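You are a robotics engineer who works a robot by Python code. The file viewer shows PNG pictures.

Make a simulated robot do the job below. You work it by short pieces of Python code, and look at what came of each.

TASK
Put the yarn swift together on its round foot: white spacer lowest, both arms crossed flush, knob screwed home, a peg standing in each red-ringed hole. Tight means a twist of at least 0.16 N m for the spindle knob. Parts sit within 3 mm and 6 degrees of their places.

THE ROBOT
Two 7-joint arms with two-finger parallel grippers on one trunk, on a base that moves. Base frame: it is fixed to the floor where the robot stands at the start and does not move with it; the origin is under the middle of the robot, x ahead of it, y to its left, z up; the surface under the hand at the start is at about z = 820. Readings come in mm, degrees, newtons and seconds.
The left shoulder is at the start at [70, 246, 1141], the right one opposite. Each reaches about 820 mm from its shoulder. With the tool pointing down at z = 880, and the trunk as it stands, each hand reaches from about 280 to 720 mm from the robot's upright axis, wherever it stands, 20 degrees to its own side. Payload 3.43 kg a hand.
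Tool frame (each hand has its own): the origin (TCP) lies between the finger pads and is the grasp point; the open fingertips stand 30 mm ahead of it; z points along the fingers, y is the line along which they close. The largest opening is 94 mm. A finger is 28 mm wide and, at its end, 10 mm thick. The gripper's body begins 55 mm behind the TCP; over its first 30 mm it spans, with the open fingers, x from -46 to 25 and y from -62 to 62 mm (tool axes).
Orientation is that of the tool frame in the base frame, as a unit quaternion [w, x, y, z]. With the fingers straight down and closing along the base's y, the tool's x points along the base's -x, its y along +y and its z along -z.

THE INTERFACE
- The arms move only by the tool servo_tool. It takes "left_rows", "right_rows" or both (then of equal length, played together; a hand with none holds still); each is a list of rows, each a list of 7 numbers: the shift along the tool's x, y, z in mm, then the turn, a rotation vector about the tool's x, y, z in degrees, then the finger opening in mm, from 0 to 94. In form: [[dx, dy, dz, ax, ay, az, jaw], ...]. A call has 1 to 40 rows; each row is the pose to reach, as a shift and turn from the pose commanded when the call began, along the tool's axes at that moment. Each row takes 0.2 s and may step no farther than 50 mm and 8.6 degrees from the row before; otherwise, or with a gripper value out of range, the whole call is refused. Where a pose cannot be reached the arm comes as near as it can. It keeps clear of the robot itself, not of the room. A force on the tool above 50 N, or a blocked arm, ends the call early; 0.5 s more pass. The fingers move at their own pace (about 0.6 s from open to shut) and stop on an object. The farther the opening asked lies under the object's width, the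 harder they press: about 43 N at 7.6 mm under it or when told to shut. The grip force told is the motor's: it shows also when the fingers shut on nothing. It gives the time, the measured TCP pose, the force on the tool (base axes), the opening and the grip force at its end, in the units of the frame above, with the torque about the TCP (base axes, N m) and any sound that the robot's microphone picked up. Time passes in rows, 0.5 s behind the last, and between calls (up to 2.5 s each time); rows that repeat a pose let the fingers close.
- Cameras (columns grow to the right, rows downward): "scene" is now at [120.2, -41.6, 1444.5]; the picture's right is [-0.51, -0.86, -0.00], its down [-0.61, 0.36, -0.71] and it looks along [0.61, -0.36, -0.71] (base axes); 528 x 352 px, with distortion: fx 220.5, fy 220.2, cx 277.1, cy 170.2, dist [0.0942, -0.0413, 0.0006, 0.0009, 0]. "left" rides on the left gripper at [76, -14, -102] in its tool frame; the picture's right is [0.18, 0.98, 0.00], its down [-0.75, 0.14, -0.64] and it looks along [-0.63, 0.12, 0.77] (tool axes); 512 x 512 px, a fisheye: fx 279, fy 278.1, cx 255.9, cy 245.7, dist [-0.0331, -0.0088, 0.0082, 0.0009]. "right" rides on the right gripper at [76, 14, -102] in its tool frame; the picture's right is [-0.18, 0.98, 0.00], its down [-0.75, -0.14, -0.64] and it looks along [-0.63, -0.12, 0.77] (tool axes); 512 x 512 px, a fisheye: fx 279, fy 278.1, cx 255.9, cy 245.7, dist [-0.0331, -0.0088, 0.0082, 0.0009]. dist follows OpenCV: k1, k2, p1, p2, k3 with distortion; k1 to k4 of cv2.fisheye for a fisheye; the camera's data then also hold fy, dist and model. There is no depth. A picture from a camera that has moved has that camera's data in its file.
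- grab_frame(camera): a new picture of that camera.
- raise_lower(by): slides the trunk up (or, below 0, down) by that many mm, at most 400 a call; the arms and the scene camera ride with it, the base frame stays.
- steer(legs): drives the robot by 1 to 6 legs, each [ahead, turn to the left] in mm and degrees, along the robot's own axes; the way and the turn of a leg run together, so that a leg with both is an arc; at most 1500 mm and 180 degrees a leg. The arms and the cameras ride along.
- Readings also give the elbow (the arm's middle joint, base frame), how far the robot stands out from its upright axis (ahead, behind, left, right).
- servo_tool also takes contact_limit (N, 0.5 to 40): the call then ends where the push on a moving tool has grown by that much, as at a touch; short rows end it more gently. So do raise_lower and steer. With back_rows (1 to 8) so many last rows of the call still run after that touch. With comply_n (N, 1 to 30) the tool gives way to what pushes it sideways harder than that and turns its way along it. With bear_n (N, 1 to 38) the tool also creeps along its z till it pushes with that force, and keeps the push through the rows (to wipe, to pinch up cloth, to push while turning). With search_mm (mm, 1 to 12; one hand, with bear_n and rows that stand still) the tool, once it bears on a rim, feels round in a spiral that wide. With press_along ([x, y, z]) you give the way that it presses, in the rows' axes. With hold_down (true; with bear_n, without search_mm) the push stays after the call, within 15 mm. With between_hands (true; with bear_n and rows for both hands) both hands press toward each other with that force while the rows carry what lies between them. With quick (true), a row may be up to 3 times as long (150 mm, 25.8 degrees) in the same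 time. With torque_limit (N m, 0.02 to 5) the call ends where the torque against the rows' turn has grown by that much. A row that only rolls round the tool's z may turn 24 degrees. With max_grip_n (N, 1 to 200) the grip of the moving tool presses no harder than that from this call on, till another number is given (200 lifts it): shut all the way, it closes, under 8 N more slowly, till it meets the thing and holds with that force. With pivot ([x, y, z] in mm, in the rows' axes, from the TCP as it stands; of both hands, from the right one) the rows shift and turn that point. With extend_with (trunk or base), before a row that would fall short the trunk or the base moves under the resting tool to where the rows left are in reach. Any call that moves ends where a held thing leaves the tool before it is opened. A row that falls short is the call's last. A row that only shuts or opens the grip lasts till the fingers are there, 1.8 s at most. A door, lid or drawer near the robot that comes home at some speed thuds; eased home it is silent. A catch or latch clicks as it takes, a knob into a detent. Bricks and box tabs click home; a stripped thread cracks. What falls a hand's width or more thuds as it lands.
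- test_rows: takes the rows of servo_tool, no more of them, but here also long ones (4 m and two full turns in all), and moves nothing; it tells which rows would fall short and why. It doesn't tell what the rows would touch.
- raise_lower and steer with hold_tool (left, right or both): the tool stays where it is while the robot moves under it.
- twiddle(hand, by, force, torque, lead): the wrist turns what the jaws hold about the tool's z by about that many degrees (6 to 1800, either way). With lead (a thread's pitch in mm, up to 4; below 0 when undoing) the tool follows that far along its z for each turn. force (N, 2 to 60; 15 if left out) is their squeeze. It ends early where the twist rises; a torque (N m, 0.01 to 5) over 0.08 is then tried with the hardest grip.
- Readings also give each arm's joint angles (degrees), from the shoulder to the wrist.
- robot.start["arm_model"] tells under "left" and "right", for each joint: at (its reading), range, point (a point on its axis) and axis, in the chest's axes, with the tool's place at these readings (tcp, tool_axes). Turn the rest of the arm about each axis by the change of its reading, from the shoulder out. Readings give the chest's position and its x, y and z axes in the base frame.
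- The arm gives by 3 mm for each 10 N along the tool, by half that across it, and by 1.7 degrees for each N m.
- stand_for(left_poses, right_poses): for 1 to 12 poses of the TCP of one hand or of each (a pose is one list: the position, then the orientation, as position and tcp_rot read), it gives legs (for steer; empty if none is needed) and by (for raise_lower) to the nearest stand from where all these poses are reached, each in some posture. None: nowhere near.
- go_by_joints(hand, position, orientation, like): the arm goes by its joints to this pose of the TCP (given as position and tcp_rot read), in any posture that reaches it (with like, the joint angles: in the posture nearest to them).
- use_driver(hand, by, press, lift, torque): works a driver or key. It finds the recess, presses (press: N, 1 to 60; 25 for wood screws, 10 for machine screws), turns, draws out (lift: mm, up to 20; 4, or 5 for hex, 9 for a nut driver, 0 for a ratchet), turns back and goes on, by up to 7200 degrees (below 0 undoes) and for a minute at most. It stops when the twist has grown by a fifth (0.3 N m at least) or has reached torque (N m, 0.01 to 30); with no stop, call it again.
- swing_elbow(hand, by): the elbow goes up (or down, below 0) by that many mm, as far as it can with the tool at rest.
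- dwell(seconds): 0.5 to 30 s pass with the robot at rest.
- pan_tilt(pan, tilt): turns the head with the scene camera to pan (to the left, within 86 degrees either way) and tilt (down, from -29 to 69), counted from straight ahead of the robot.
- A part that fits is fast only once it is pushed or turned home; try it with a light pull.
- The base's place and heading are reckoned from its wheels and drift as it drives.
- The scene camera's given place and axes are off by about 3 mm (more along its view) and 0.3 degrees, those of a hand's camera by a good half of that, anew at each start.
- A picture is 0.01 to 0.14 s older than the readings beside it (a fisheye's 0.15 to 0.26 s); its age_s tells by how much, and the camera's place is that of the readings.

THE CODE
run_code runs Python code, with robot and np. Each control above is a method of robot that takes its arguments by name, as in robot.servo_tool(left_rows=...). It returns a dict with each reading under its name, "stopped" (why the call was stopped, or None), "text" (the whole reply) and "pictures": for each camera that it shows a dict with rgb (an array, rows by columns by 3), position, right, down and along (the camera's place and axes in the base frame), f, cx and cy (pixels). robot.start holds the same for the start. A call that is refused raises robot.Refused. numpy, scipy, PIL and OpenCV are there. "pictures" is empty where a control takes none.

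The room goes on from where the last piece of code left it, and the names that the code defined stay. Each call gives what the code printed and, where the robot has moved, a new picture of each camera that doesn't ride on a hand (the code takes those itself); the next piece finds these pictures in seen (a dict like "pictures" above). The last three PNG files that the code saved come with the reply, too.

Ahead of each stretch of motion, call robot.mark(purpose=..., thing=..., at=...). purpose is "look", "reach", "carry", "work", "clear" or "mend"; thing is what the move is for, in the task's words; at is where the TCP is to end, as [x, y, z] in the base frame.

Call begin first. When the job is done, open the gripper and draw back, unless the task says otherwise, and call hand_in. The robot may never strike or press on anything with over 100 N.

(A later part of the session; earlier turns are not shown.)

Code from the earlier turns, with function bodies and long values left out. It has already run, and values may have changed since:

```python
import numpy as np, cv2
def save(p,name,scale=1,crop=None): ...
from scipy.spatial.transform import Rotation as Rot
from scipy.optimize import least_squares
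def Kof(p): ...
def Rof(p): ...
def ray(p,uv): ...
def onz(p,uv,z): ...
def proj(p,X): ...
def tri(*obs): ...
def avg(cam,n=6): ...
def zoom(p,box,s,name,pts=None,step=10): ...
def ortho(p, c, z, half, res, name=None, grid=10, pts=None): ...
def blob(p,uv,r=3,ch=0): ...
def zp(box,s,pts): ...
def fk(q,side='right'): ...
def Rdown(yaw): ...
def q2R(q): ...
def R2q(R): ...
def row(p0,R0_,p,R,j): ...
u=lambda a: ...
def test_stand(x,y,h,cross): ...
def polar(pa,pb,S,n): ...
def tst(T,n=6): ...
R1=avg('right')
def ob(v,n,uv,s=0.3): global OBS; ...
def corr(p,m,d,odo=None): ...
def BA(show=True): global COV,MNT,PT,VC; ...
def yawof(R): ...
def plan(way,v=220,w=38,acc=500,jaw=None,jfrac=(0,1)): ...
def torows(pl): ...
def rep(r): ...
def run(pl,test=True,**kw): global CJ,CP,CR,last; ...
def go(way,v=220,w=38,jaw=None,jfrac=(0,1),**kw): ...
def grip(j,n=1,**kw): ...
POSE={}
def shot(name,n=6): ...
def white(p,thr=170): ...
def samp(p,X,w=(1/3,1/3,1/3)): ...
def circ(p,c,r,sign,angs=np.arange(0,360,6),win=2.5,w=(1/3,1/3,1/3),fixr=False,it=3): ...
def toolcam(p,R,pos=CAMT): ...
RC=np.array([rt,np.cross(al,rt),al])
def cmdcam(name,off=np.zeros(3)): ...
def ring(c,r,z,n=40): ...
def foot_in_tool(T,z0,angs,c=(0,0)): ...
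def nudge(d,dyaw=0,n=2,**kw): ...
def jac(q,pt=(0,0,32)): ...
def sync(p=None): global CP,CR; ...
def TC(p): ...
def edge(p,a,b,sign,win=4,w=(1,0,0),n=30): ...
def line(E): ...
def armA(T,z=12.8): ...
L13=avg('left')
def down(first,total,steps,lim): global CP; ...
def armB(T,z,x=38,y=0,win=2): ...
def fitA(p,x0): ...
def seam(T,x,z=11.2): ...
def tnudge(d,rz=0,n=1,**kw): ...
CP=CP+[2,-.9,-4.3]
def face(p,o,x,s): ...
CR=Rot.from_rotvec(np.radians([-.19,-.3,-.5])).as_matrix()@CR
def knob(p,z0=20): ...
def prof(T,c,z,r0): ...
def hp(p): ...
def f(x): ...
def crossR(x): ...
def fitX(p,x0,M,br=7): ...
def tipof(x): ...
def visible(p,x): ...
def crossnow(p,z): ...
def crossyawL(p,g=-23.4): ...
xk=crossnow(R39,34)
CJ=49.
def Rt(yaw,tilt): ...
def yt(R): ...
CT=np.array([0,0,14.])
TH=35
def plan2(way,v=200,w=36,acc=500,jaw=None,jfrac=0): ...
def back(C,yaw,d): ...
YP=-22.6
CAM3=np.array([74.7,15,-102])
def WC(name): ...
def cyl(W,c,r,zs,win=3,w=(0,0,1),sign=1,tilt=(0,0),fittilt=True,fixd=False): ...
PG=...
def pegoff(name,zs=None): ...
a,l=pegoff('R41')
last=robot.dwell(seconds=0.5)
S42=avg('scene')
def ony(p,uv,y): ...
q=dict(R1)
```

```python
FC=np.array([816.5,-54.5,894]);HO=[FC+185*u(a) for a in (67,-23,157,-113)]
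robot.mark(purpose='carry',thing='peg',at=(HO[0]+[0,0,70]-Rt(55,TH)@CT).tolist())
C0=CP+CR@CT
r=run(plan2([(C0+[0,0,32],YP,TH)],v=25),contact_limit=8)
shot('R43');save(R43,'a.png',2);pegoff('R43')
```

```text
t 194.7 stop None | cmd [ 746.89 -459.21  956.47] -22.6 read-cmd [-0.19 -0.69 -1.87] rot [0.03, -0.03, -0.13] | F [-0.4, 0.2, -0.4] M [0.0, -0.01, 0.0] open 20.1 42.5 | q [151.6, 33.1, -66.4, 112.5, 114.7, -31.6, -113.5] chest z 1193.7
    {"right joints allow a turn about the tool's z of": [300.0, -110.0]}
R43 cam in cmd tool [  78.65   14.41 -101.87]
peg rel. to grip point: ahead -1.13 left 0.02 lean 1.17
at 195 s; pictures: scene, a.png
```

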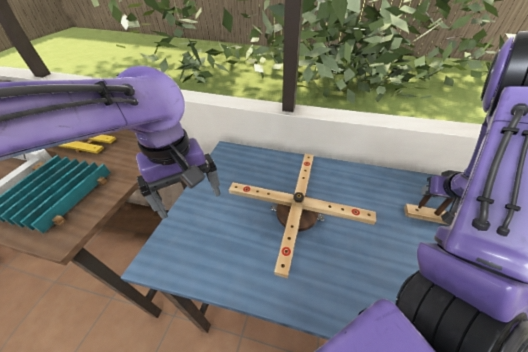

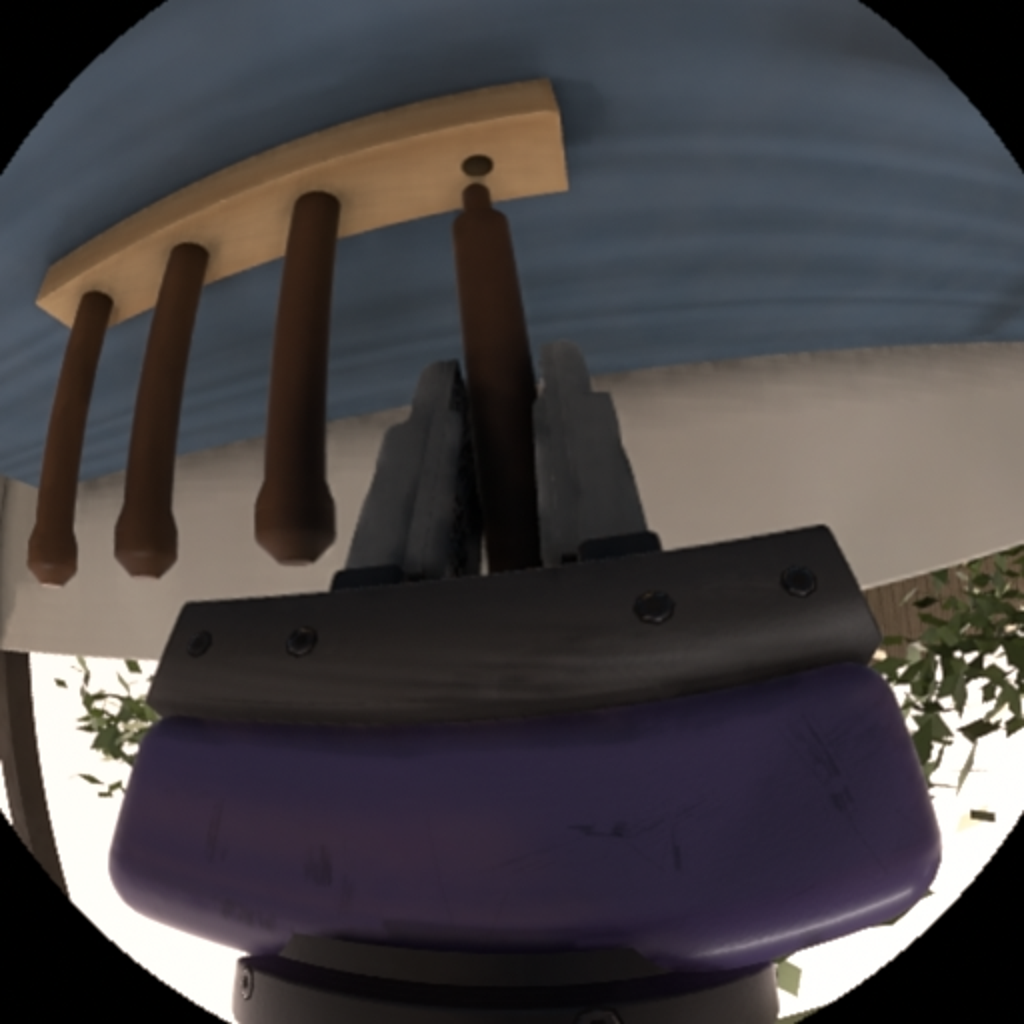

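```python
RL=Rt(0,TH)
def LC(p): return toolcam(p,RC@RL.T,RL@(CAM3-CT))   # level frame at the grip point: ahead, left, up
def rackfit(p,x0,gaps=((-200,-193),(-160,-145),(-102,-85),(-42,-22),(12,26)),free=True):
    W=LC(p);x=np.array(x0,float)  # x,y,z,rx,ry,yaw,width ; origin = first hole
    for k in range(3):
        R=crossR(x);Q=toolcam(W,Rof(W)@R,R.T@(W['position']-x[:3]));h=x[6]/2;wn=4 if k==0 else 2;w=(1,0,-1)
        En=edge(Q,[-h,-205,-24],[-h,26,-24],-1,win=wn,w=w);Et=edge(Q,[-h,-150,0],[-h,26,0],-1,win=wn)
        Ef=np.r_[edge(Q,[h,12,0],[h,27,0],1,win=wn,w=w,n=6),edge(Q,[h,-48,0],[h,-20,0],1,win=wn,w=w,n=8),edge(Q,[h,-120,0],[h,-92,0],1,win=wn,w=w,n=8)]
        Er=edge(Q,[-15,30,0],[15,30,0],-1,win=wn,w=w,n=12);El=edge(Q,[-15,-210,0],[5,-210,0],1,win=wn,w=w,n=12)
        U=[proj(Q,E) for E in (Et,Ef,Er,El)]
        def f(x):
            R=crossR(x);Q=toolcam(W,Rof(W)@R,R.T@(W['position']-x[:3]))
            return np.r_[onz(Q,U[0],0)[:,0]+x[6]/2,onz(Q,U[1],0)[:,0]-x[6]/2,onz(Q,U[2],0)[:,1]-30,onz(Q,U[3],0)[:,1]+210,x[3:5]*.5]
        s=least_squares(f,x,loss='soft_l1',f_scale=.2);x=s.x
    R=crossR(x);Q=toolcam(W,Rof(W)@R,R.T@(W['position']-x[:3]));print('rack',x,s.fun.std().round(2));return x,Q
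x42,Q=rackfit(R42,[1,0,-69,0,0,0,40]);x41,_=rackfit(R41,x42)
print(circ(Q,[0,0,0],8.5,1,angs=np.arange(110,251,5),win=2,w=(1,0,0)))
x43,Q=rackfit(R43,x42-[0,0,30,0,0,0,0]);print('hole',circ(Q,[0,0,0],5,1,win=2,w=(1,0,0)))
W=LC(R43)
for z in (-67,-69,-71): print('shoulder',circ(W,onz(W,(240.6,112),z),8.5,1,angs=np.r_[95:135:4,228:268:4],win=2,w=(1,0,0)))
for z in (-83,-85,-87,-89): print('pin',circ(W,onz(W,(238,96.5),z),4.5,1,angs=np.r_[90:271:6],win=1.5,w=(1,0,0)))
q=dict(R43);q['rgb']=np.clip(R43['rgb']*1.6,0,255).astype(np.uint8);zoom(q,(210,65,275,130),15,'b.png')
```

```text
rack [  1.43  -1.62 -70.45  -0.31  -0.04  -0.31  40.33] 0.1
rack [  2.84  -0.75 -72.23  -0.24  -0.11  -0.31  40.22] 0.09
(array([ 0.38, -0.22,  0.  ]), np.float64(8.86), 0.04)
rack [   1.6    -0.38 -101.27   -0.33   -0.14   -0.34   40.24] 0.09
hole (array([ 0.06, -0.27,  0.  ]), np.float64(5.39), 0.12)
shoulder (array([ -2.67,  -1.21, -67.  ]), np.float64(8.17), 0.1)
shoulder (array([ -0.58,  -1.48, -69.  ]), np.float64(8.31), 0.1)
shoulder (array([  1.52,  -1.76, -71.  ]), np.float64(8.44), 0.1)
pin (array([ -2.12,  -1.69, -83.  ]), np.float64(4.21), 0.1)
pin (array([ -0.26,  -1.94, -85.  ]), np.float64(4.27), 0.11)
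pin (array([  1.6 ,  -2.19, -87.  ]), np.float64(4.33), 0.11)
pin (array([  3.46,  -2.43, -89.  ]), np.float64(4.4), 0.11)
at 195 s; pictures: b.png
```

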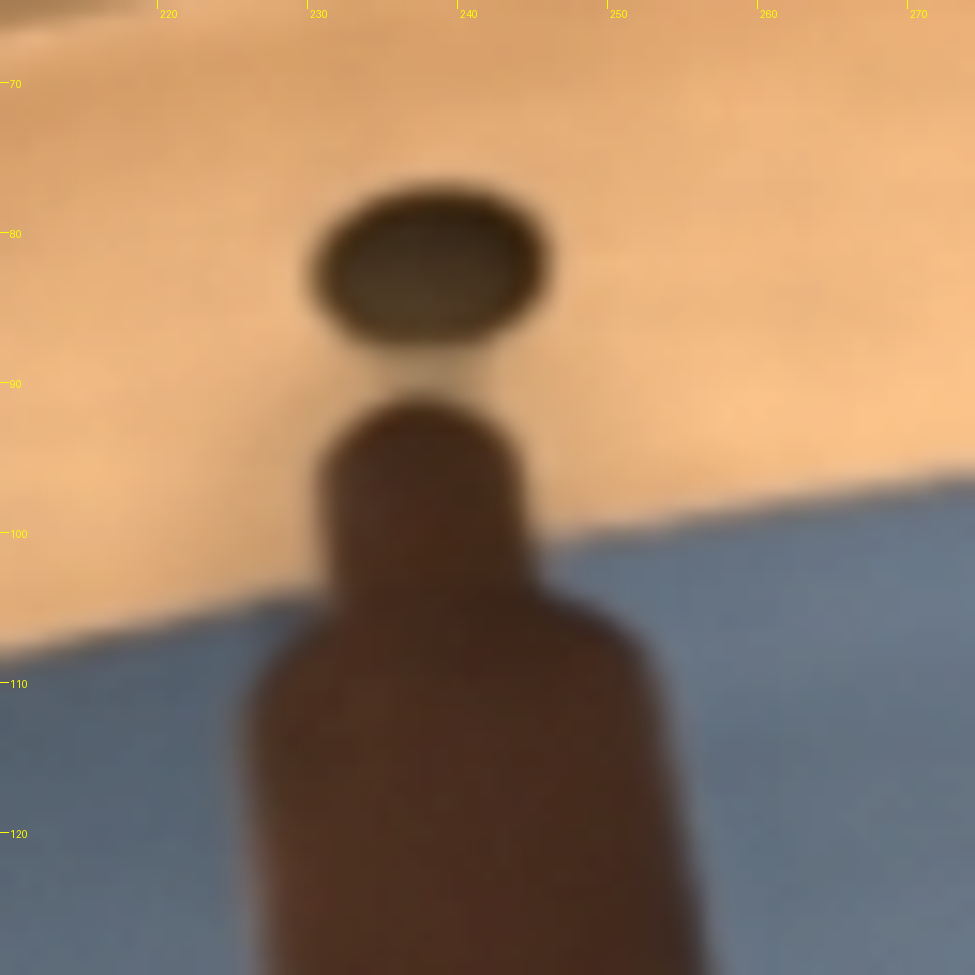

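```python
def over(H,yaw,h,pin=(1.5,-2.1)): return H-pin[0]*u(yaw)-pin[1]*u(yaw+90)+[0,0,88+h]
C0=CP+CR@CT;YH=55
pl=plan2([(C0+[8,25,45],YP,TH),([785,-330,1035],-5,TH),(over(HO[0],YH,50)-[10,45,0],50,TH),(over(HO[0],YH,28),YH,TH),(over(HO[0],YH,9),YH,TH)],v=180)
run(pl);print(last['right_elbow'])
def redhole(p,z0,RR=None):
    W=LC(p);im=p['rgb'].astype(int);m=(im[...,0]>70)&(im[...,0]>2.3*im[...,1])&(im[...,2]>.7*im[...,1]);m[135:]=0;m[:40]=0;m[:,:190]=0;m[:,290:]=0
    yy,xx=np.nonzero(m);c=onz(W,((np.percentile(xx,1)+np.percentile(xx,99))/2,np.percentile(yy,1)+13),z0)
    c,r,e=circ(W,c,12,1,angs=np.r_[60:301:5],win=3,w=(0,1,0),it=4)
    c,r,e=circ(W,c,r,1,angs=np.r_[60:301:5],win=1.5,w=(0,1,0))
    if RR: c=W['position']+(c-W['position'])*RR/r
    return c,r,e
shot('R44');save(R44,'a.png',2);zoom(R44,(200,55,280,135),12,'b.png');print(redhole(R44,-97))
T=TC(R39);print('ring radius',[circ(T,xk[:3]+crossR(xk)@[0,s*185,0],12,1,win=2,w=(0,1,0)) for s in(1,)],[circ(TC(R21),[41.23+s*.6,-2.25+s*185,45.7+s*.87],12,1,win=2,w=(0,1,0)) for s in(1,-1)])
```

```text
t 199.2 stop None | cmd [ 881.6   109.19 1002.47] 55.0 read-cmd [ 2.   -0.89  0.03] rot [0.21, -0.33, -0.04] | F [0.5, -0.1, -0.1] M [-0.01, 0.0, 0.01] open 20.1 43.0 | q [139.7, -9.4, -11.4, 102.1, 91.3, -37.8, -92.7] chest z 1191.6
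    {"right joints allow a turn about the tool's z of": [260.0, -80.0]}
[579.0, -0.1, 1390.8]
R44 cam in cmd tool [  77.04   14.48 -101.96]
(array([ -0.19,  -3.23, -97.  ]), np.float64(12.61), 0.07)
ring radius [(array([-49.21, 178.45,  33.54]), np.float64(12.85), 0.13)] [(array([ 41.79, 182.76,  46.57]), np.float64(12.78), 0.15), (array([  40.62, -187.34,   44.83]), np.float64(12.84), 0.16)]
at 199 s; pictures: scene, a.png, b.png
```

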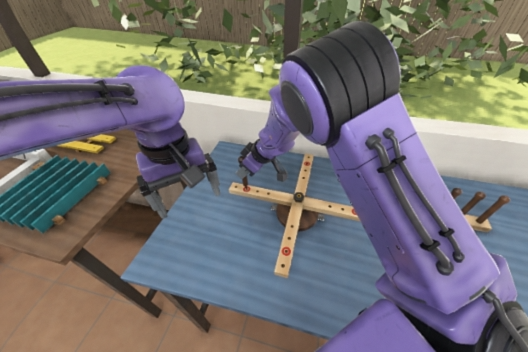

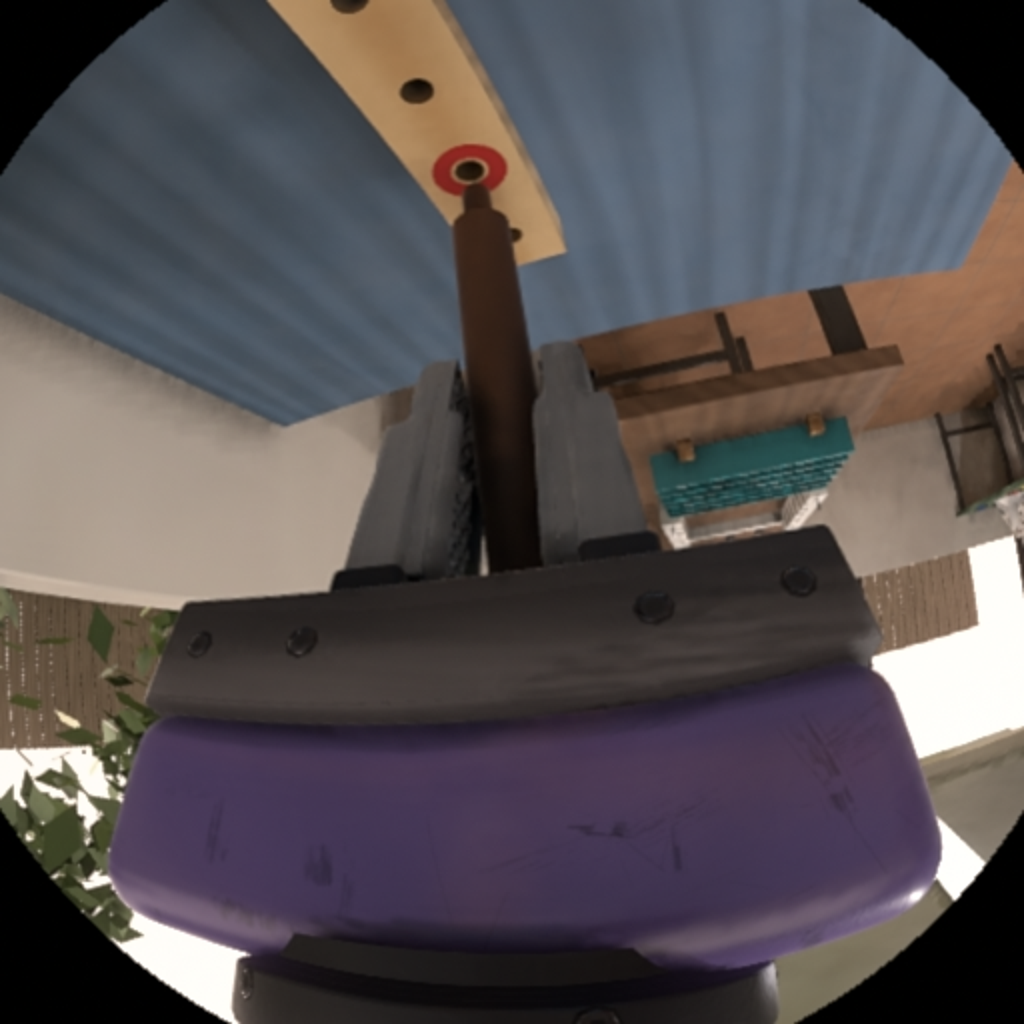

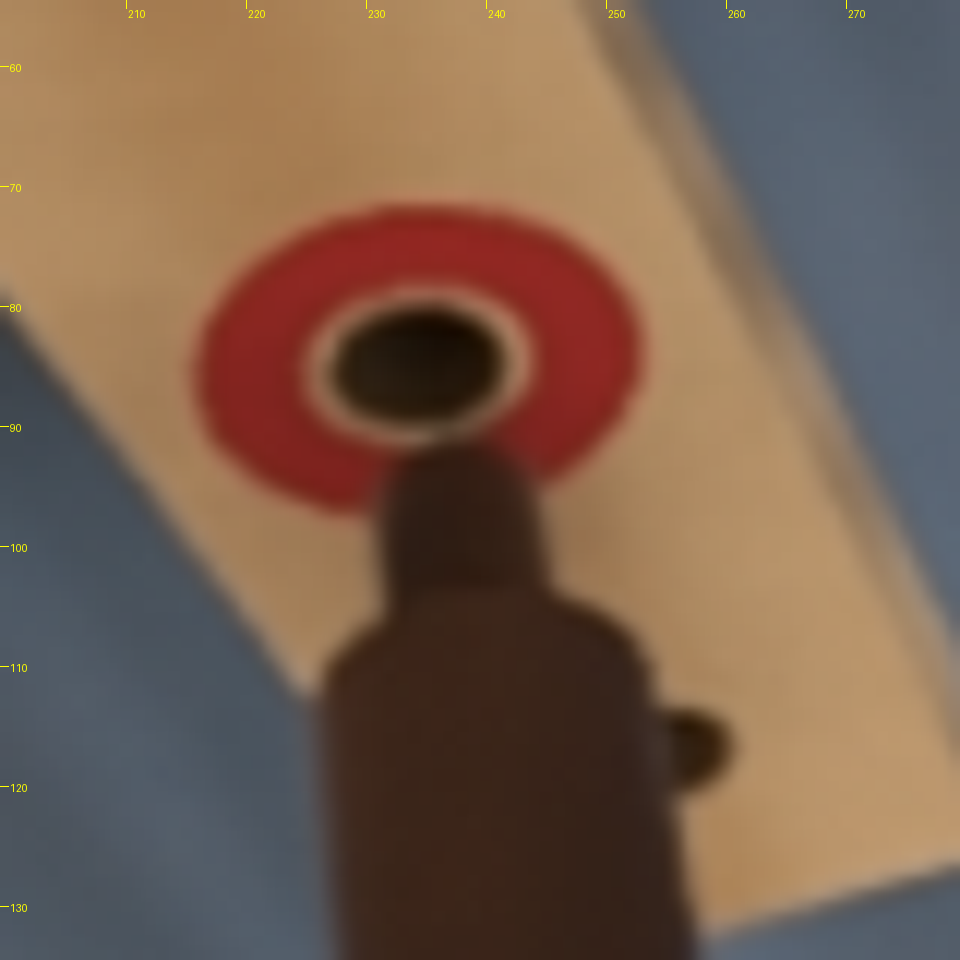

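```python
def holepos(p,z0,adir):
    """adir: outward direction of the arm in the level frame"""
    W=LC(p);c,r,e=redhole(p,z0);o=W['position'];sc=[12.82/r]
    for s in (-1,1):
        q=c+40*s*u(adir);uv=proj(W,q)
        if abs(uv[0]-242)<26 and uv[1]>85: continue
        h,rr,ee=circ(W,onz(W,blob(p,uv,9),z0),4.8,1,win=1.5,w=(1,0,0))
        if ee<.2: sc.append(40/np.linalg.norm(h-c));adir=np.degrees(np.arctan2(*(s*(h-c))[1::-1]))
    R=Rot.from_euler('z',adir,degrees=True).as_matrix();Q=toolcam(W,Rof(W)@R,R.T@(o-c))
    wd=np.median(edge(Q,[-14,18,0],[14,18,0],-1,win=2)[:,1])-np.median(edge(Q,[-14,-18,0],[14,-18,0],1,win=2)[:,1])
    k=np.mean(sc);c=o+(c-o)*k;print('hole',c,'scales',np.round(sc,4).tolist(),'by width',round(36.2/wd,4),'dir',round(adir,1));return c
def pinpos(p,z=-87):
    W=LC(p);c=circ(W,onz(W,(240.6,112),z+16.3),8.4,1,angs=np.r_[95:135:4,228:268:4],win=2,w=(1,0,0));print('shoulder',c);return c[0]
h=holepos(R44,-97,12);pinpos(R44)
```

```text
hole [  1.82  -3.52 -99.35] scales [1.0167, 1.0149] by width 1.0158 dir 11.4
shoulder (array([  1.46,  -1.64, -70.7 ]), np.float64(8.45), 0.09)
at 199 s; pictures: none, as the robot has not moved
```

```python
def lvl(d): y=yt(CR)[0];return d[0]*u(y)+d[1]*u(y+90)+[0,0,d[2]]
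def lnudge(d,n=2,**kw): return tnudge(CR.T@lvl(d),0,n,**kw)
lnudge([.3,-1.4,-8])
shot('R45');h=holepos(R45,-91,11.4);zoom(R45,(200,55,280,135),12,'b.png')
```

```text
t 200.0 stop None | cmd [882.92 108.63 994.47] 55.0 read-cmd [-0.72 -0.63 -1.37] rot [0.16, -0.24, -0.02] | F [-0.3, 0.2, 0.1] M [0.01, 0.03, 0.0] open 20.1 42.7 | q [138.6, -8.7, -11.0, 101.9, 92.2, -36.9, -94.6] chest z 1191.5
    {"right joints allow a turn about the tool's z of": [260.0, -80.0]}
R45 cam in cmd tool [  78.12   14.87 -101.62]
hole [  2.23  -3.74 -89.73] scales [0.9884, 0.9938] by width 0.9916 dir 11.6
at 200 s; pictures: scene, b.png
```

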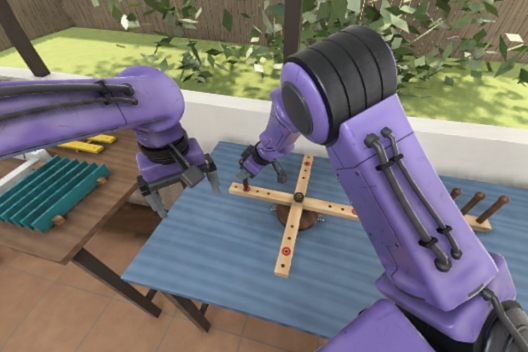

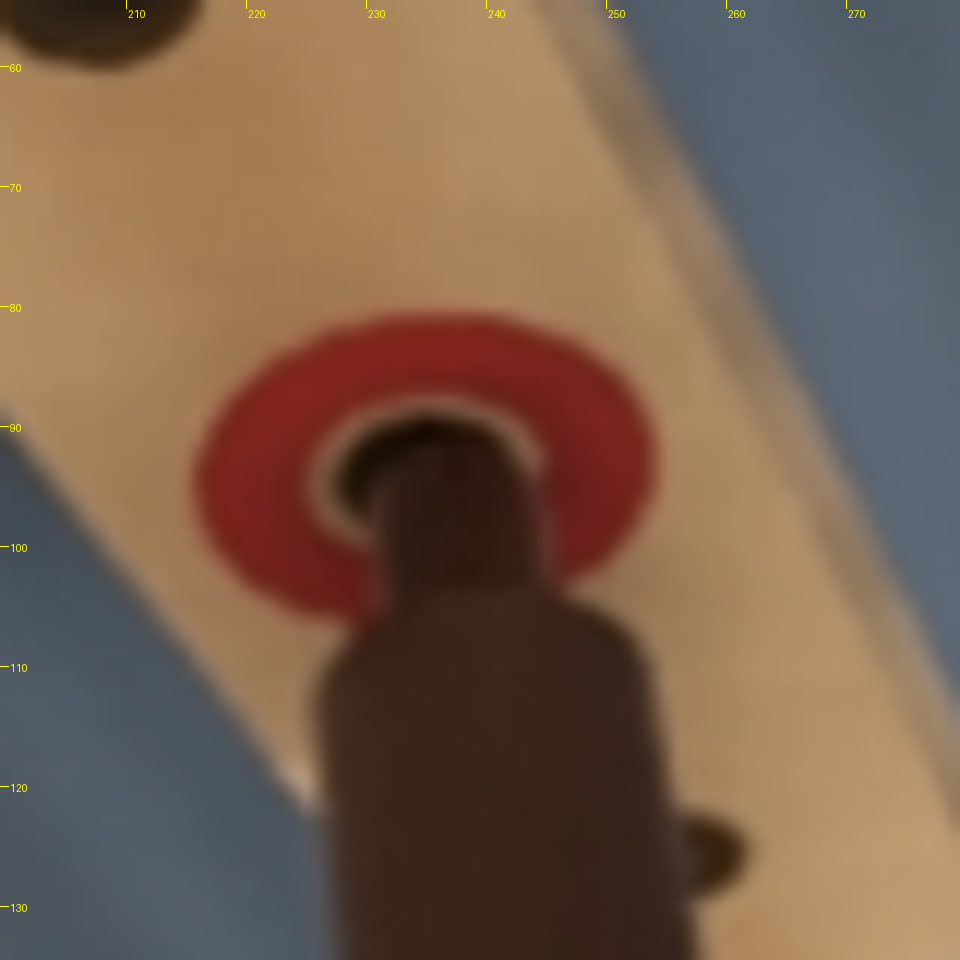

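```python
def insert(first=(0,0),total=24,lim=4):
    global CP
    z0=CP[2];off=last['right_position'][2]-CP[2];p=CP+lvl([first[0],first[1],0]);pl=[];d=0;st=[1,1.5,2,2.5,3]
    while d<total:
        d=min(total,d+st[min(len(pl),4)]);pl.append((np.r_[p[:2],z0-d],CR,CJ))
    r=run(pl,test=False,contact_limit=lim)
    if r['stopped']: CP[2]=r['right_position'][2]-off
    print('went down',z0-CP[2]);return z0-CP[2]
lnudge([.6,-1.6,-.5],n=1)
shot('R46');h=holepos(R46,-89,11.4)
if np.hypot(h[0]-1.5,h[1]+2.1)<.9:
    d=insert((0,0),23)
    shot('R47');zoom(R47,(170,50,310,170),8,'b.png');pinpos(R47);h=holepos(R47,h[2]+d,11.4)
```

```text
t 200.5 stop None | cmd [884.57 108.21 993.97] 55.0 read-cmd [-0.87 -0.51 -0.47] rot [0.16, -0.24, -0.02] | F [-0.3, -1.0, -0.8] M [0.03, -0.03, 0.01] open 20.1 42.8 | q [138.4, -8.7, -11.1, 101.6, 92.0, -36.9, -94.4] chest z 1191.5
    {"right joints allow a turn about the tool's z of": [260.0, -80.0]}
R46 cam in cmd tool [  77.72   14.55 -101.95]
hole [  1.8   -3.89 -88.14] scales [0.9907, 0.9971] by width 0.9933 dir 11.5
at 200 s; pictures: scene
```

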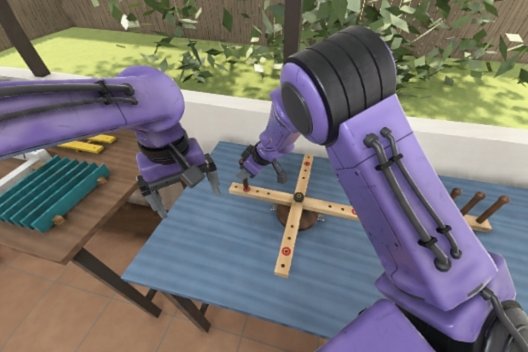

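```python
lnudge([.2,-1.8,.5],n=1)
shot('R46');h=holepos(R46,-88.5,11.4);zoom(R46,(200,55,280,135),12,'a.png')
if np.hypot(h[0]-1.5,h[1]+2.1)<.9:
    d=insert((0,0),23)
    shot('R47');zoom(R47,(170,50,310,170),8,'b.png');pinpos(R47);h=holepos(R47,h[2]+d,11.4)
```

```text
t 201.1 stop None | cmd [886.16 107.34 994.47] 55.0 read-cmd [ 0.04 -0.34 -2.67] rot [0.16, -0.24, -0.02] | F [0.7, -0.4, 0.0] M [-0.04, 0.01, -0.02] open 20.1 43.4 | q [138.1, -8.5, -11.3, 101.2, 91.8, -37.1, -94.3] chest z 1191.5
    {"right joints allow a turn about the tool's z of": [260.0, -80.0]}
R46 cam in cmd tool [  77.12   15.12 -101.65]
hole [  1.48  -1.49 -87.38] scales [0.99, 0.9941] by width 0.9936 dir 11.4
t 203.5 stop None | cmd [886.16 107.34 971.47] 55.0 read-cmd [ 0.74 -0.24 -0.47] rot [0.16, -0.24, -0.02] | F [-0.3, 0.6, 0.3] M [-0.03, 0.04, -0.02] open 20.1 43.2 | q [134.7, -8.0, -11.0, 100.2, 95.6, -35.9, -99.0] chest z 1192.6
    {"right joints allow a turn about the tool's z of": [270.0, -70.0]}
went down 23.0
R47 cam in cmd tool [  77.15   14.09 -101.43]
shoulder (array([  1.06,  -1.81, -70.7 ]), np.float64(8.32), 0.08)
hole [  1.97  -1.88 -70.94] scales [1.0474, 1.0652] by width 0.979 dir 11.6
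at 203 s; pictures: scene, a.png, b.png
```

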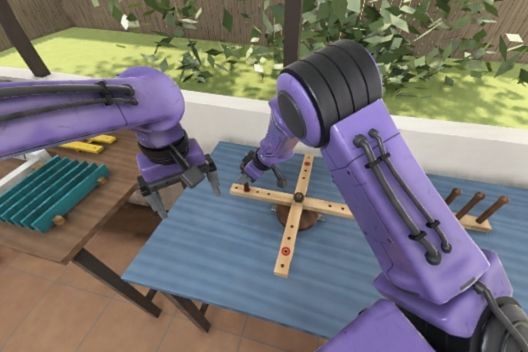

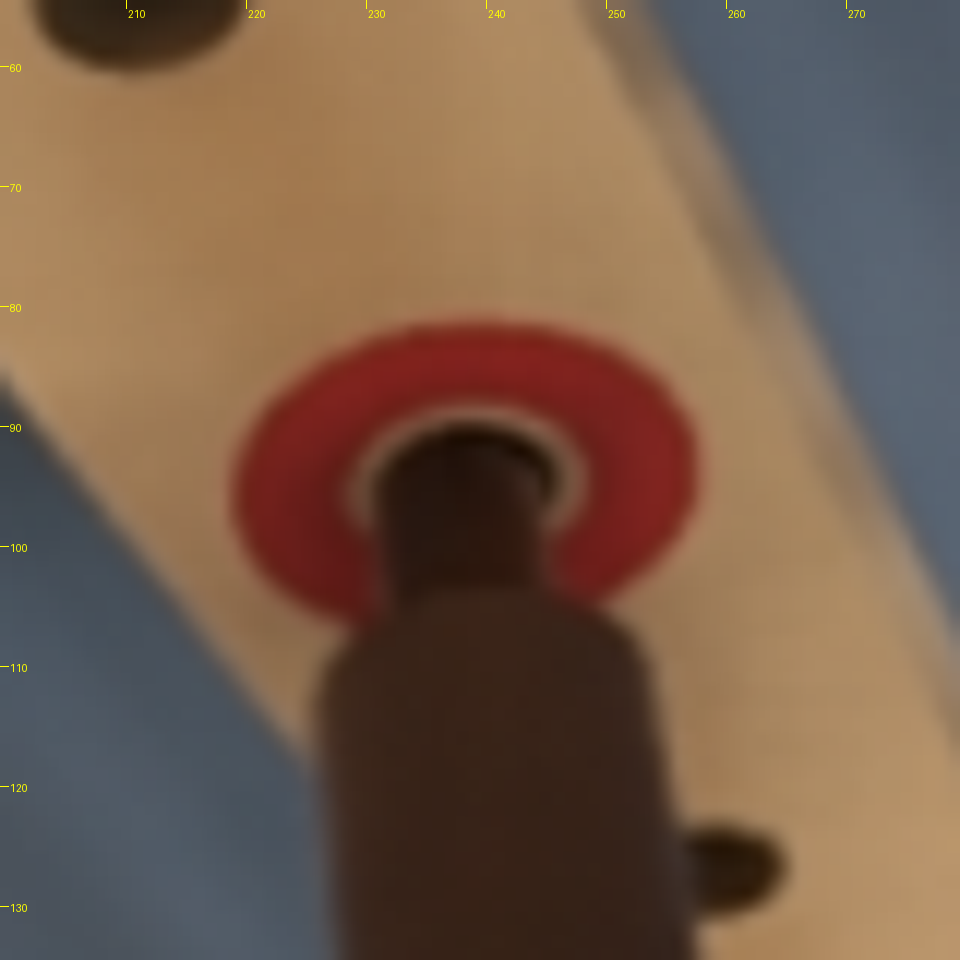

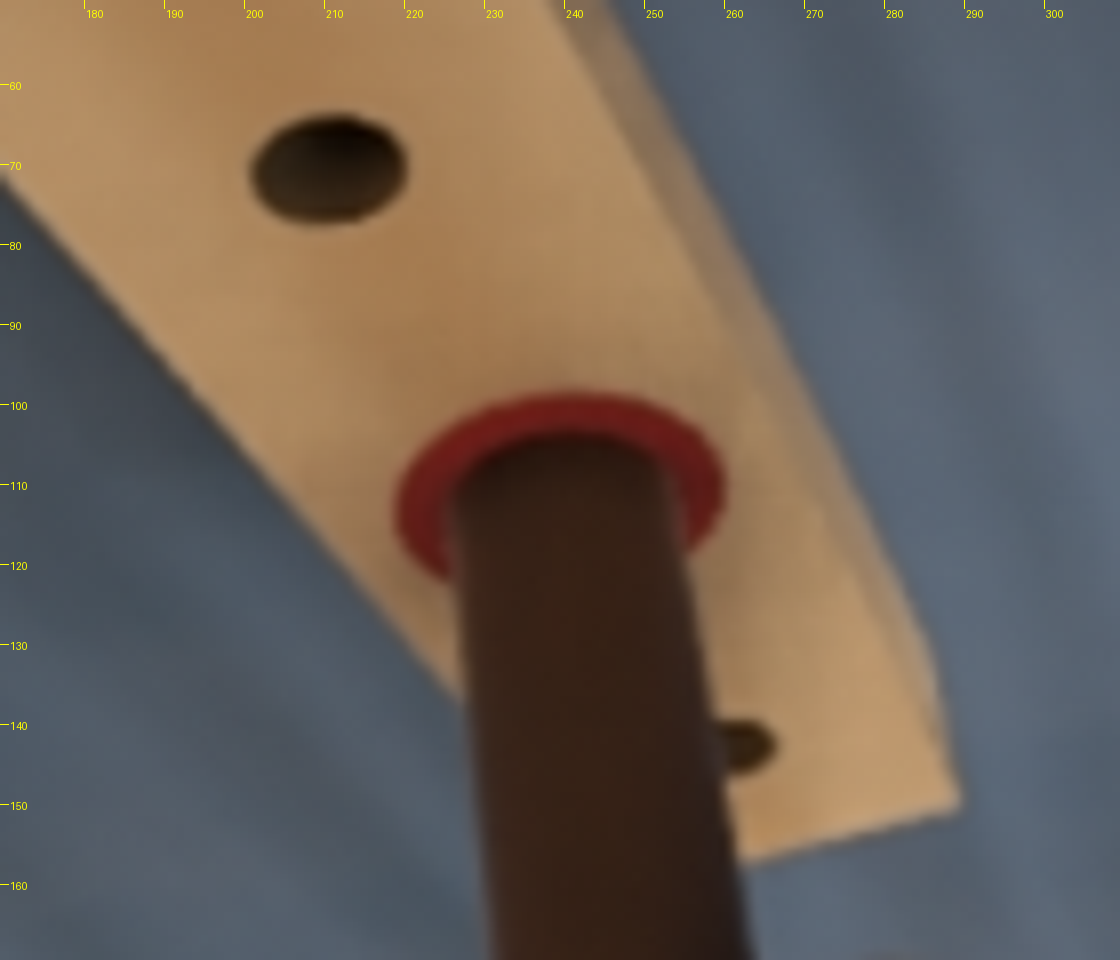

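```python
def pickpeg(k,via):
    global C0
    C0=CP+CR@CT;y0=yt(CR)[0]
    robot.mark(purpose='clear',thing='peg',at=(CP-90*CR[:,2]).tolist())
    grip(42)
    robot.mark(purpose='reach',thing='peg',at=(PG[k]-Rt(YP,TH)@CT).tolist())
    run(plan2([(back(C0,y0,90),y0,TH)]+via+[(back(PG[k],YP,105),YP,TH),(back(PG[k],YP,45),YP,TH)],v=180));print(last['right_elbow'])
    shot('RP');save(RP,'a.png',2)
    x,Q=rackfit(RP,[25.8+1.5,60*k,-70-36.9,0,0,0,40]);b=x[:3]+crossR(x)@[0,-60*k,0];print('peg foot',b);return b
b=pickpeg(1,[([770,-200,1030],15,TH)])
L48=avg('left');zoom(L48,(0,0,256,300),3,'b.png');print('cross',crossyawL(L48))
```

```text
t 204.0 stop None | cmd [886.16 107.34 971.47] 55.0 read-cmd [ 0.94 -0.14 -0.77] rot [0.17, -0.19, -0.17] | F [0.6, -0.1, -1.1] M [-0.02, 0.02, 0.03] open 41.8 0.0 | q [134.6, -8.0, -11.0, 100.2, 95.6, -36.0, -99.0] chest z 1192.6
    {'left_mean force': [0.28, 0.05, -0.06], 'right_mean force': [-0.03, -0.08, 0.35], "right joints allow a turn about the tool's z of": [270.0, -70.0]}
t 209.2 stop None | cmd [ 700.36 -504.5   961.33] -22.6 read-cmd [ 0.54 -0.   -0.33] rot [-0.12, 0.0, -0.05] | F [-0.6, -0.9, -0.3] M [0.01, 0.01, -0.01] open 41.8 0.0 | q [149.1, 35.9, -75.8, 110.0, 112.2, -43.7, -107.0] chest z 1192.3
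    {"right joints allow a turn about the tool's z of": [280.0, -110.0]}
[581.8, -248.6, 1373.9]
RP cam in cmd tool [  77.1    14.72 -101.8 ]
rack [  27.2    59.81 -108.1    -0.35    0.07   -0.44   40.44] 0.15
peg foot [  26.74   -0.19 -107.74]
cross -24.17
at 209 s; pictures: scene, a.png, b.png
```

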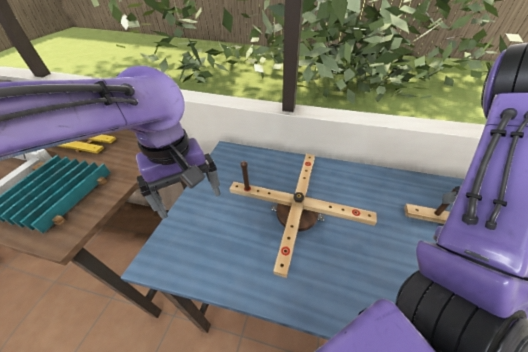

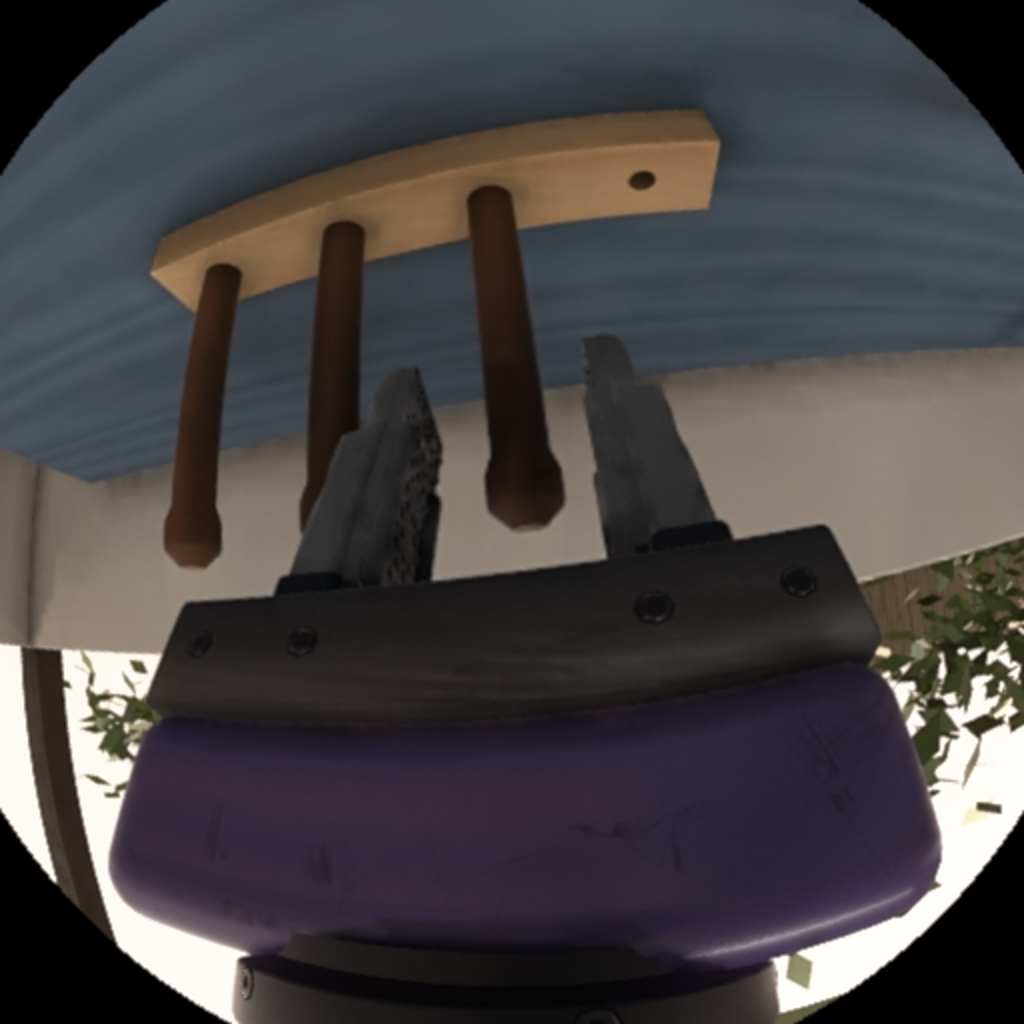

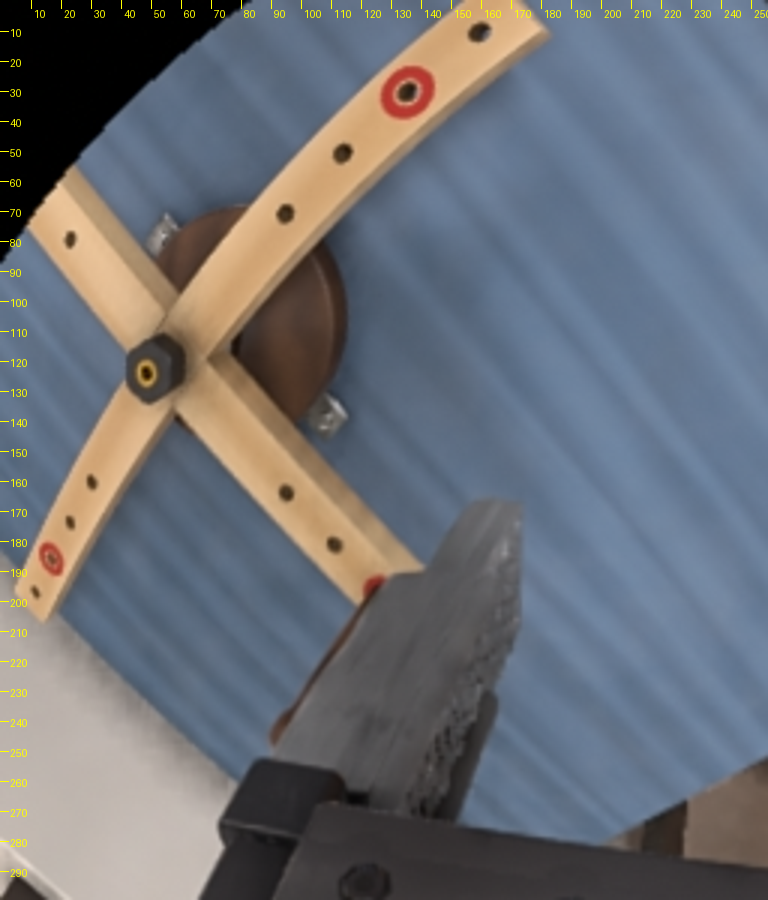

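```python
def takepeg(k,b):
    C=CP+CR@CT+lvl([b[0]-1.3,b[1]+.3,b[2]+70.7])
    run(plan2([(C,YP,TH)],v=70))
    shot('RQ');a,l=pegoff('RQ');assert abs(l)<2.2 and abs(a)<6
    grip(0);shot('RG');assert 18<last['right_opening']<21.5
    x,Q=rackfit(RG,[1.5,60*k,-70.5,0,0,0,40]);b=x[:3]+crossR(x)@[0,-60*k,0];print('rack hole',b);pegoff('RG');return b[2]-.25
def carry(way,v=180):
    """slow straight draw out of the rack, flowing into the carry"""
    global CP
    keep=CP.copy();pre=[(keep+[0,0,d],CR,CJ) for d in (3,9,17)]
    CP=keep+[0,0,20];C=CP+CR@CT
    pl=plan2([(C+[0,0,25],YP,TH)]+way,v=v);CP=keep
    return run(pre+pl)
zs=takepeg(1,b)
CA=-23.5;H=FC+185*u(CA);YH=-22.6
robot.mark(purpose='carry',thing='peg',at=(H+[0,0,70]-Rt(YH,TH)@CT).tolist())
carry([([790,-420,1010],YH,TH),(over(H,YH,40)-[20,35,0],YH,TH),(over(H,YH,26),YH,TH),(over(H,YH,7),YH,TH)])
shot('R50');save(R50,'a.png',2);sh=pinpos(R50,zs-16.3);h=holepos(R50,-96,CA-YH);pegoff('R50')
```

```text
t 210.6 stop None | cmd [ 723.89 -514.17  924.29] -22.6 read-cmd [ 0.21 -3.03 -2.39] rot [-0.01, -0.02, -0.02] | F [0.3, 0.3, 0.4] M [0.01, 0.01, -0.01] open 41.8 0.0 | q [145.6, 42.9, -70.0, 102.8, 114.0, -40.0, -109.6] chest z 1192.2
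    {"right joints allow a turn about the tool's z of": [290.0, -110.0]}
RQ cam in cmd tool [  77.11   12.75 -101.73]
peg rel. to grip point: ahead 0.94 left 0.27 lean -0.14
t 211.4 stop None | cmd [ 723.89 -514.17  924.29] -22.6 read-cmd [ 0.51 -2.73 -2.09] rot [-0.01, -0.02, -0.02] | F [-0.7, -1.1, 0.2] M [-0.1, 0.05, 0.01] open 20.0 43.5 | q [145.6, 42.7, -69.9, 102.8, 114.0, -39.8, -109.6] chest z 1192.2
    {'left_mean force': [0.23, -0.08, -0.09], 'right_mean force': [-0.11, -0.32, 0.06], "right joints allow a turn about the tool's z of": [290.0, -110.0]}
RG cam in cmd tool [  76.7    13.27 -101.94]
rack [  0.32  61.24 -69.98  -0.23   0.09  -0.37  40.31] 0.12
rack hole [ -0.07   1.24 -69.74]
peg rel. to grip point: ahead -2.37 left 0.44 lean -0.80
t 215.8 stop None | cmd [ 978.16 -122.67 1000.47] -22.6 read-cmd [ 2.64 -1.83 -1.37] rot [-0.01, -0.02, -0.02] | F [0.3, 1.0, -0.2] M [-0.01, 0.05, -0.01] open 20.0 43.2 | q [123.0, -15.0, -39.8, 91.3, 65.6, -24.1, -5.5] chest z 1193.1
    {"right joints allow a turn about the tool's z of": [150.0, -270.0]}
R50 cam in cmd tool [  77.35   14.28 -101.32]
shoulder (array([  0.13,   0.94, -69.99]), np.float64(8.64), 0.03)
hole [  2.36  -6.95 -93.14] scales [0.9786, 0.9828] by width 0.9834 dir -2.0
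peg rel. to grip point: ahead -3.93 left 0.73 lean -0.64
at 216 s; pictures: scene, a.png
```

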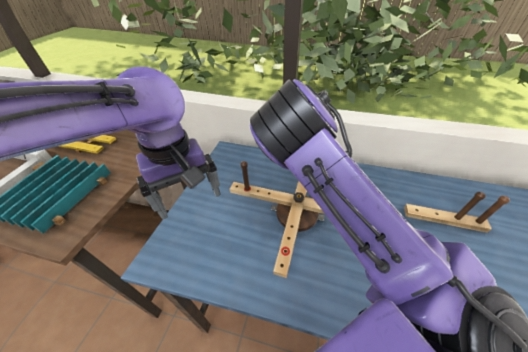

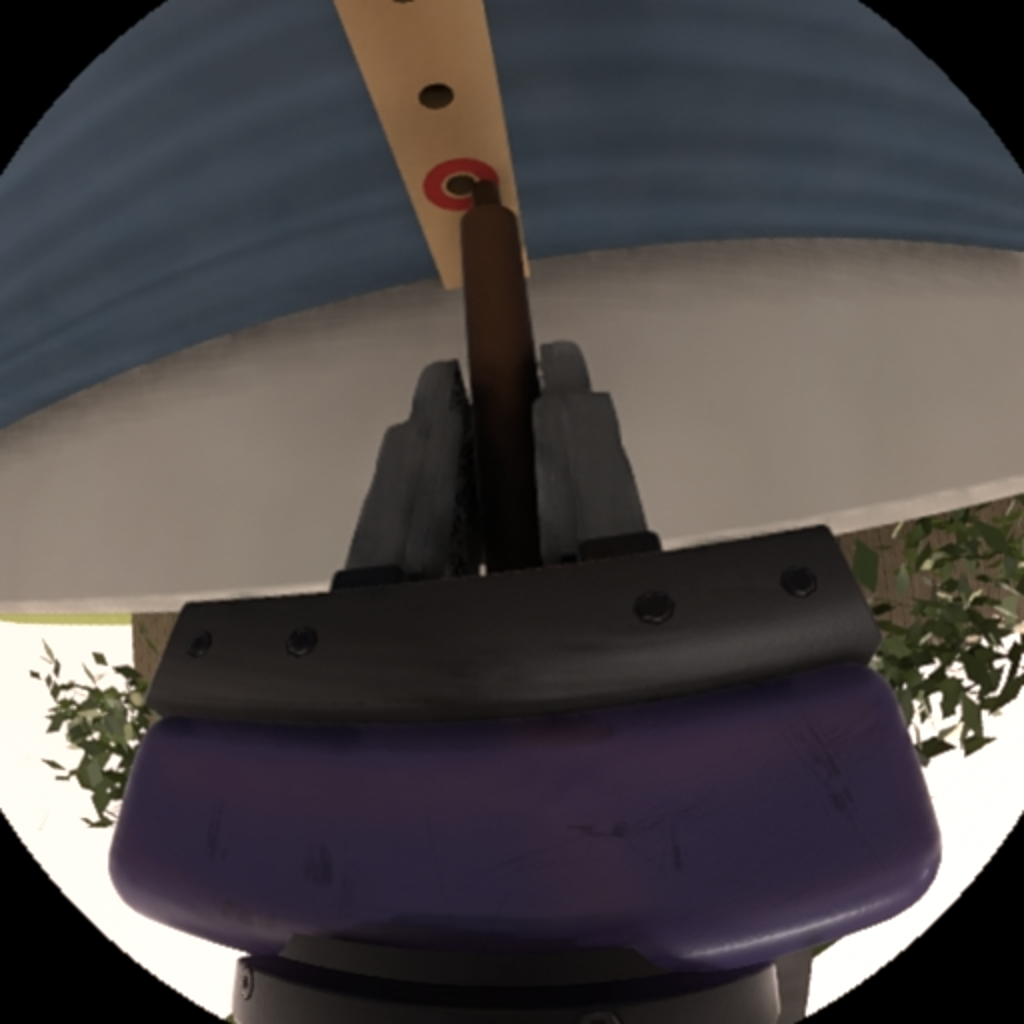

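```python
def pintip(p,zs):
    sh=pinpos(p,zs-16.3);c=circ(LC(p),[sh[0],sh[1]*1.2,zs-16.3],4.33,1,angs=np.r_[90:271:6],win=1.2,w=(1,0,0),fixr=True);print('pin',c);return np.array([sh[0]+.1,sh[1]*1.22,zs-17.3])
pt=pintip(R50,zs)
lnudge([h[0]-pt[0],h[1]-pt[1]-.8,-1.5],n=3)
shot('R51');h=holepos(R51,-91,-2);print('offset',h-pt);zoom(R51,(200,55,280,135),12,'b.png')
```

```text
shoulder (array([  0.13,   0.94, -69.99]), np.float64(8.64), 0.03)
pin (array([  0.08,   1.43, -86.29]), 4.33, 0.22)
t 216.9 stop None | cmd [ 976.71 -131.7   998.97] -22.6 read-cmd [ 0.99 -1.1  -0.37] rot [-0.01, -0.02, -0.02] | F [-0.7, -0.1, -0.2] M [-0.01, 0.0, 0.03] open 20.0 43.2 | q [123.7, -13.5, -39.3, 91.9, 65.7, -23.0, -7.8] chest z 1193.0
    {"right joints allow a turn about the tool's z of": [180.0, -270.0]}
R51 cam in cmd tool [  75.34   14.92 -102.11]
hole [  0.79   0.41 -92.57] scales [1.011, 1.0109] by width 1.01 dir -2.0
offset [ 0.56 -0.74 -5.28]
at 217 s; pictures: scene, b.png
```

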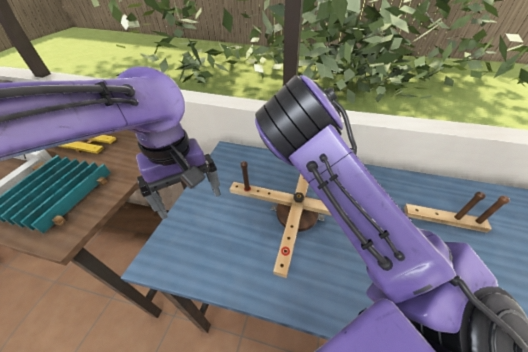

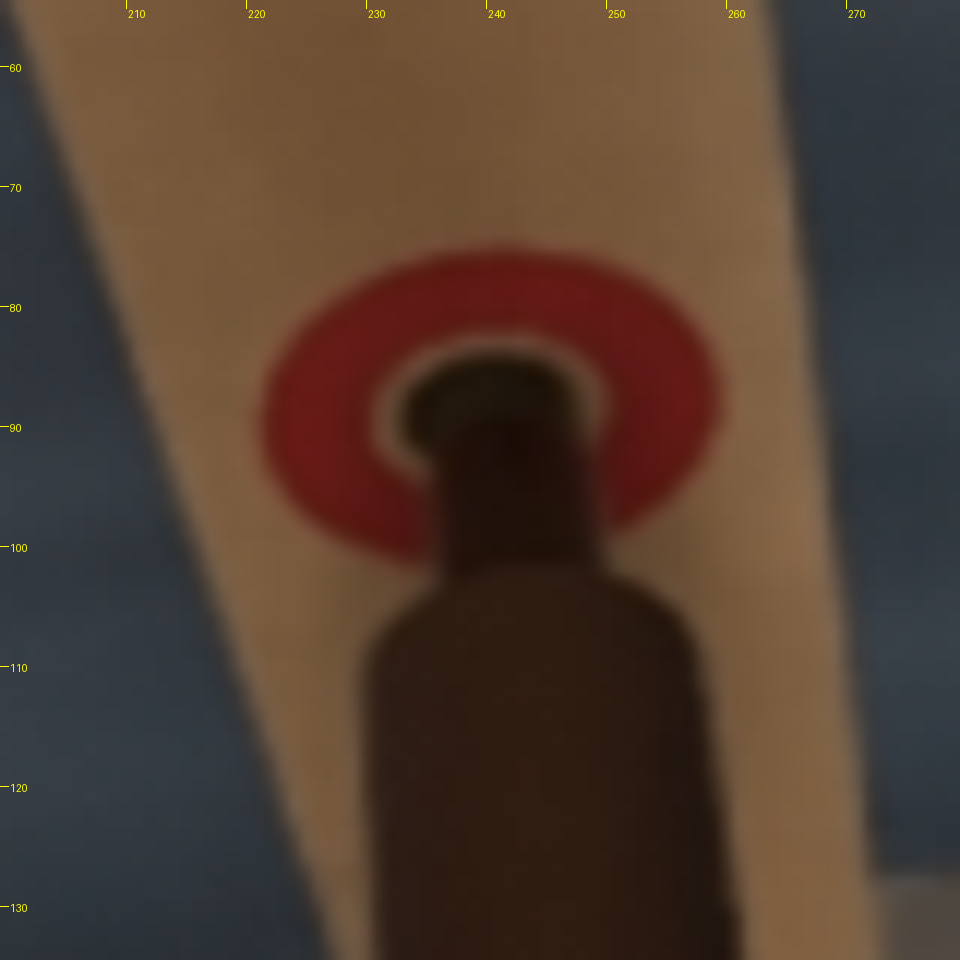

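```python
lnudge([.5,-.8,-3.8],n=1)
shot('R52');h=holepos(R52,-89,-2);print('offset',h-pt)
def finish(h,pt,adir):
    if np.linalg.norm((h-pt)[:2])<.95:
        d=insert((h-pt)[:2]*.5,pt[2]-h[2]+17.3+1.5)
        shot('RI');zoom(RI,(170,50,310,170),8,'b.png');pinpos(RI,zs-16.3);holepos(RI,min(h[2]+d,zs),adir)
finish(h,pt,-2)
```

```text
t 217.5 stop None | cmd [ 976.86 -132.63  995.17] -22.6 read-cmd [ 0.64 -0.87 -1.37] rot [-0.01, -0.02, -0.02] | F [-0.2, 0.1, 0.2] M [0.01, 0.04, 0.02] open 20.0 42.8 | q [123.5, -13.1, -38.8, 92.0, 65.8, -22.2, -8.6] chest z 1193.0
    {"right joints allow a turn about the tool's z of": [180.0, -270.0]}
R52 cam in cmd tool [  78.11   14.06 -102.34]
hole [  0.63   2.25 -89.12] scales [0.9992, 1.0025] by width 1.001 dir -2.1
offset [ 0.4   1.1  -1.83]
at 218 s; pictures: scene
```

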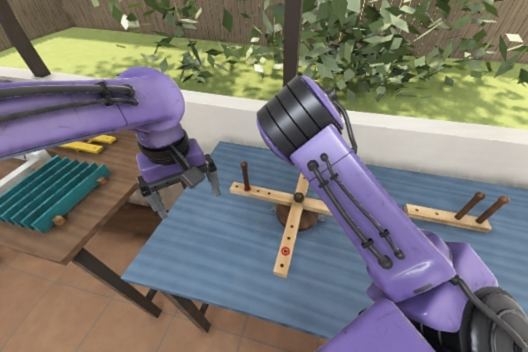

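```python
lnudge([.3,1.4,-.7],n=1)
shot('R52');h=holepos(R52,-88.5,-2);print('offset',h-pt)
finish(h,pt,-2)
```

```text
t 218.0 stop None | cmd [ 977.68 -131.45  994.47] -22.6 read-cmd [ 0.12 -0.95 -0.37] rot [-0.12, 0.15, 0.07] | F [0.4, 0.1, -1.0] M [0.0, 0.0, 0.0] open 20.0 43.1 | q [123.4, -13.2, -38.9, 91.9, 65.7, -22.3, -8.3] chest z 1193.0
    {"right joints allow a turn about the tool's z of": [180.0, -270.0]}
R52 cam in cmd tool [  77.2    13.82 -102.93]
hole [  0.66   3.03 -87.59] scales [0.9923, 0.9948] by width 0.9915 dir -2.1
offset [ 0.43  1.88 -0.3 ]
at 218 s; pictures: scene
```

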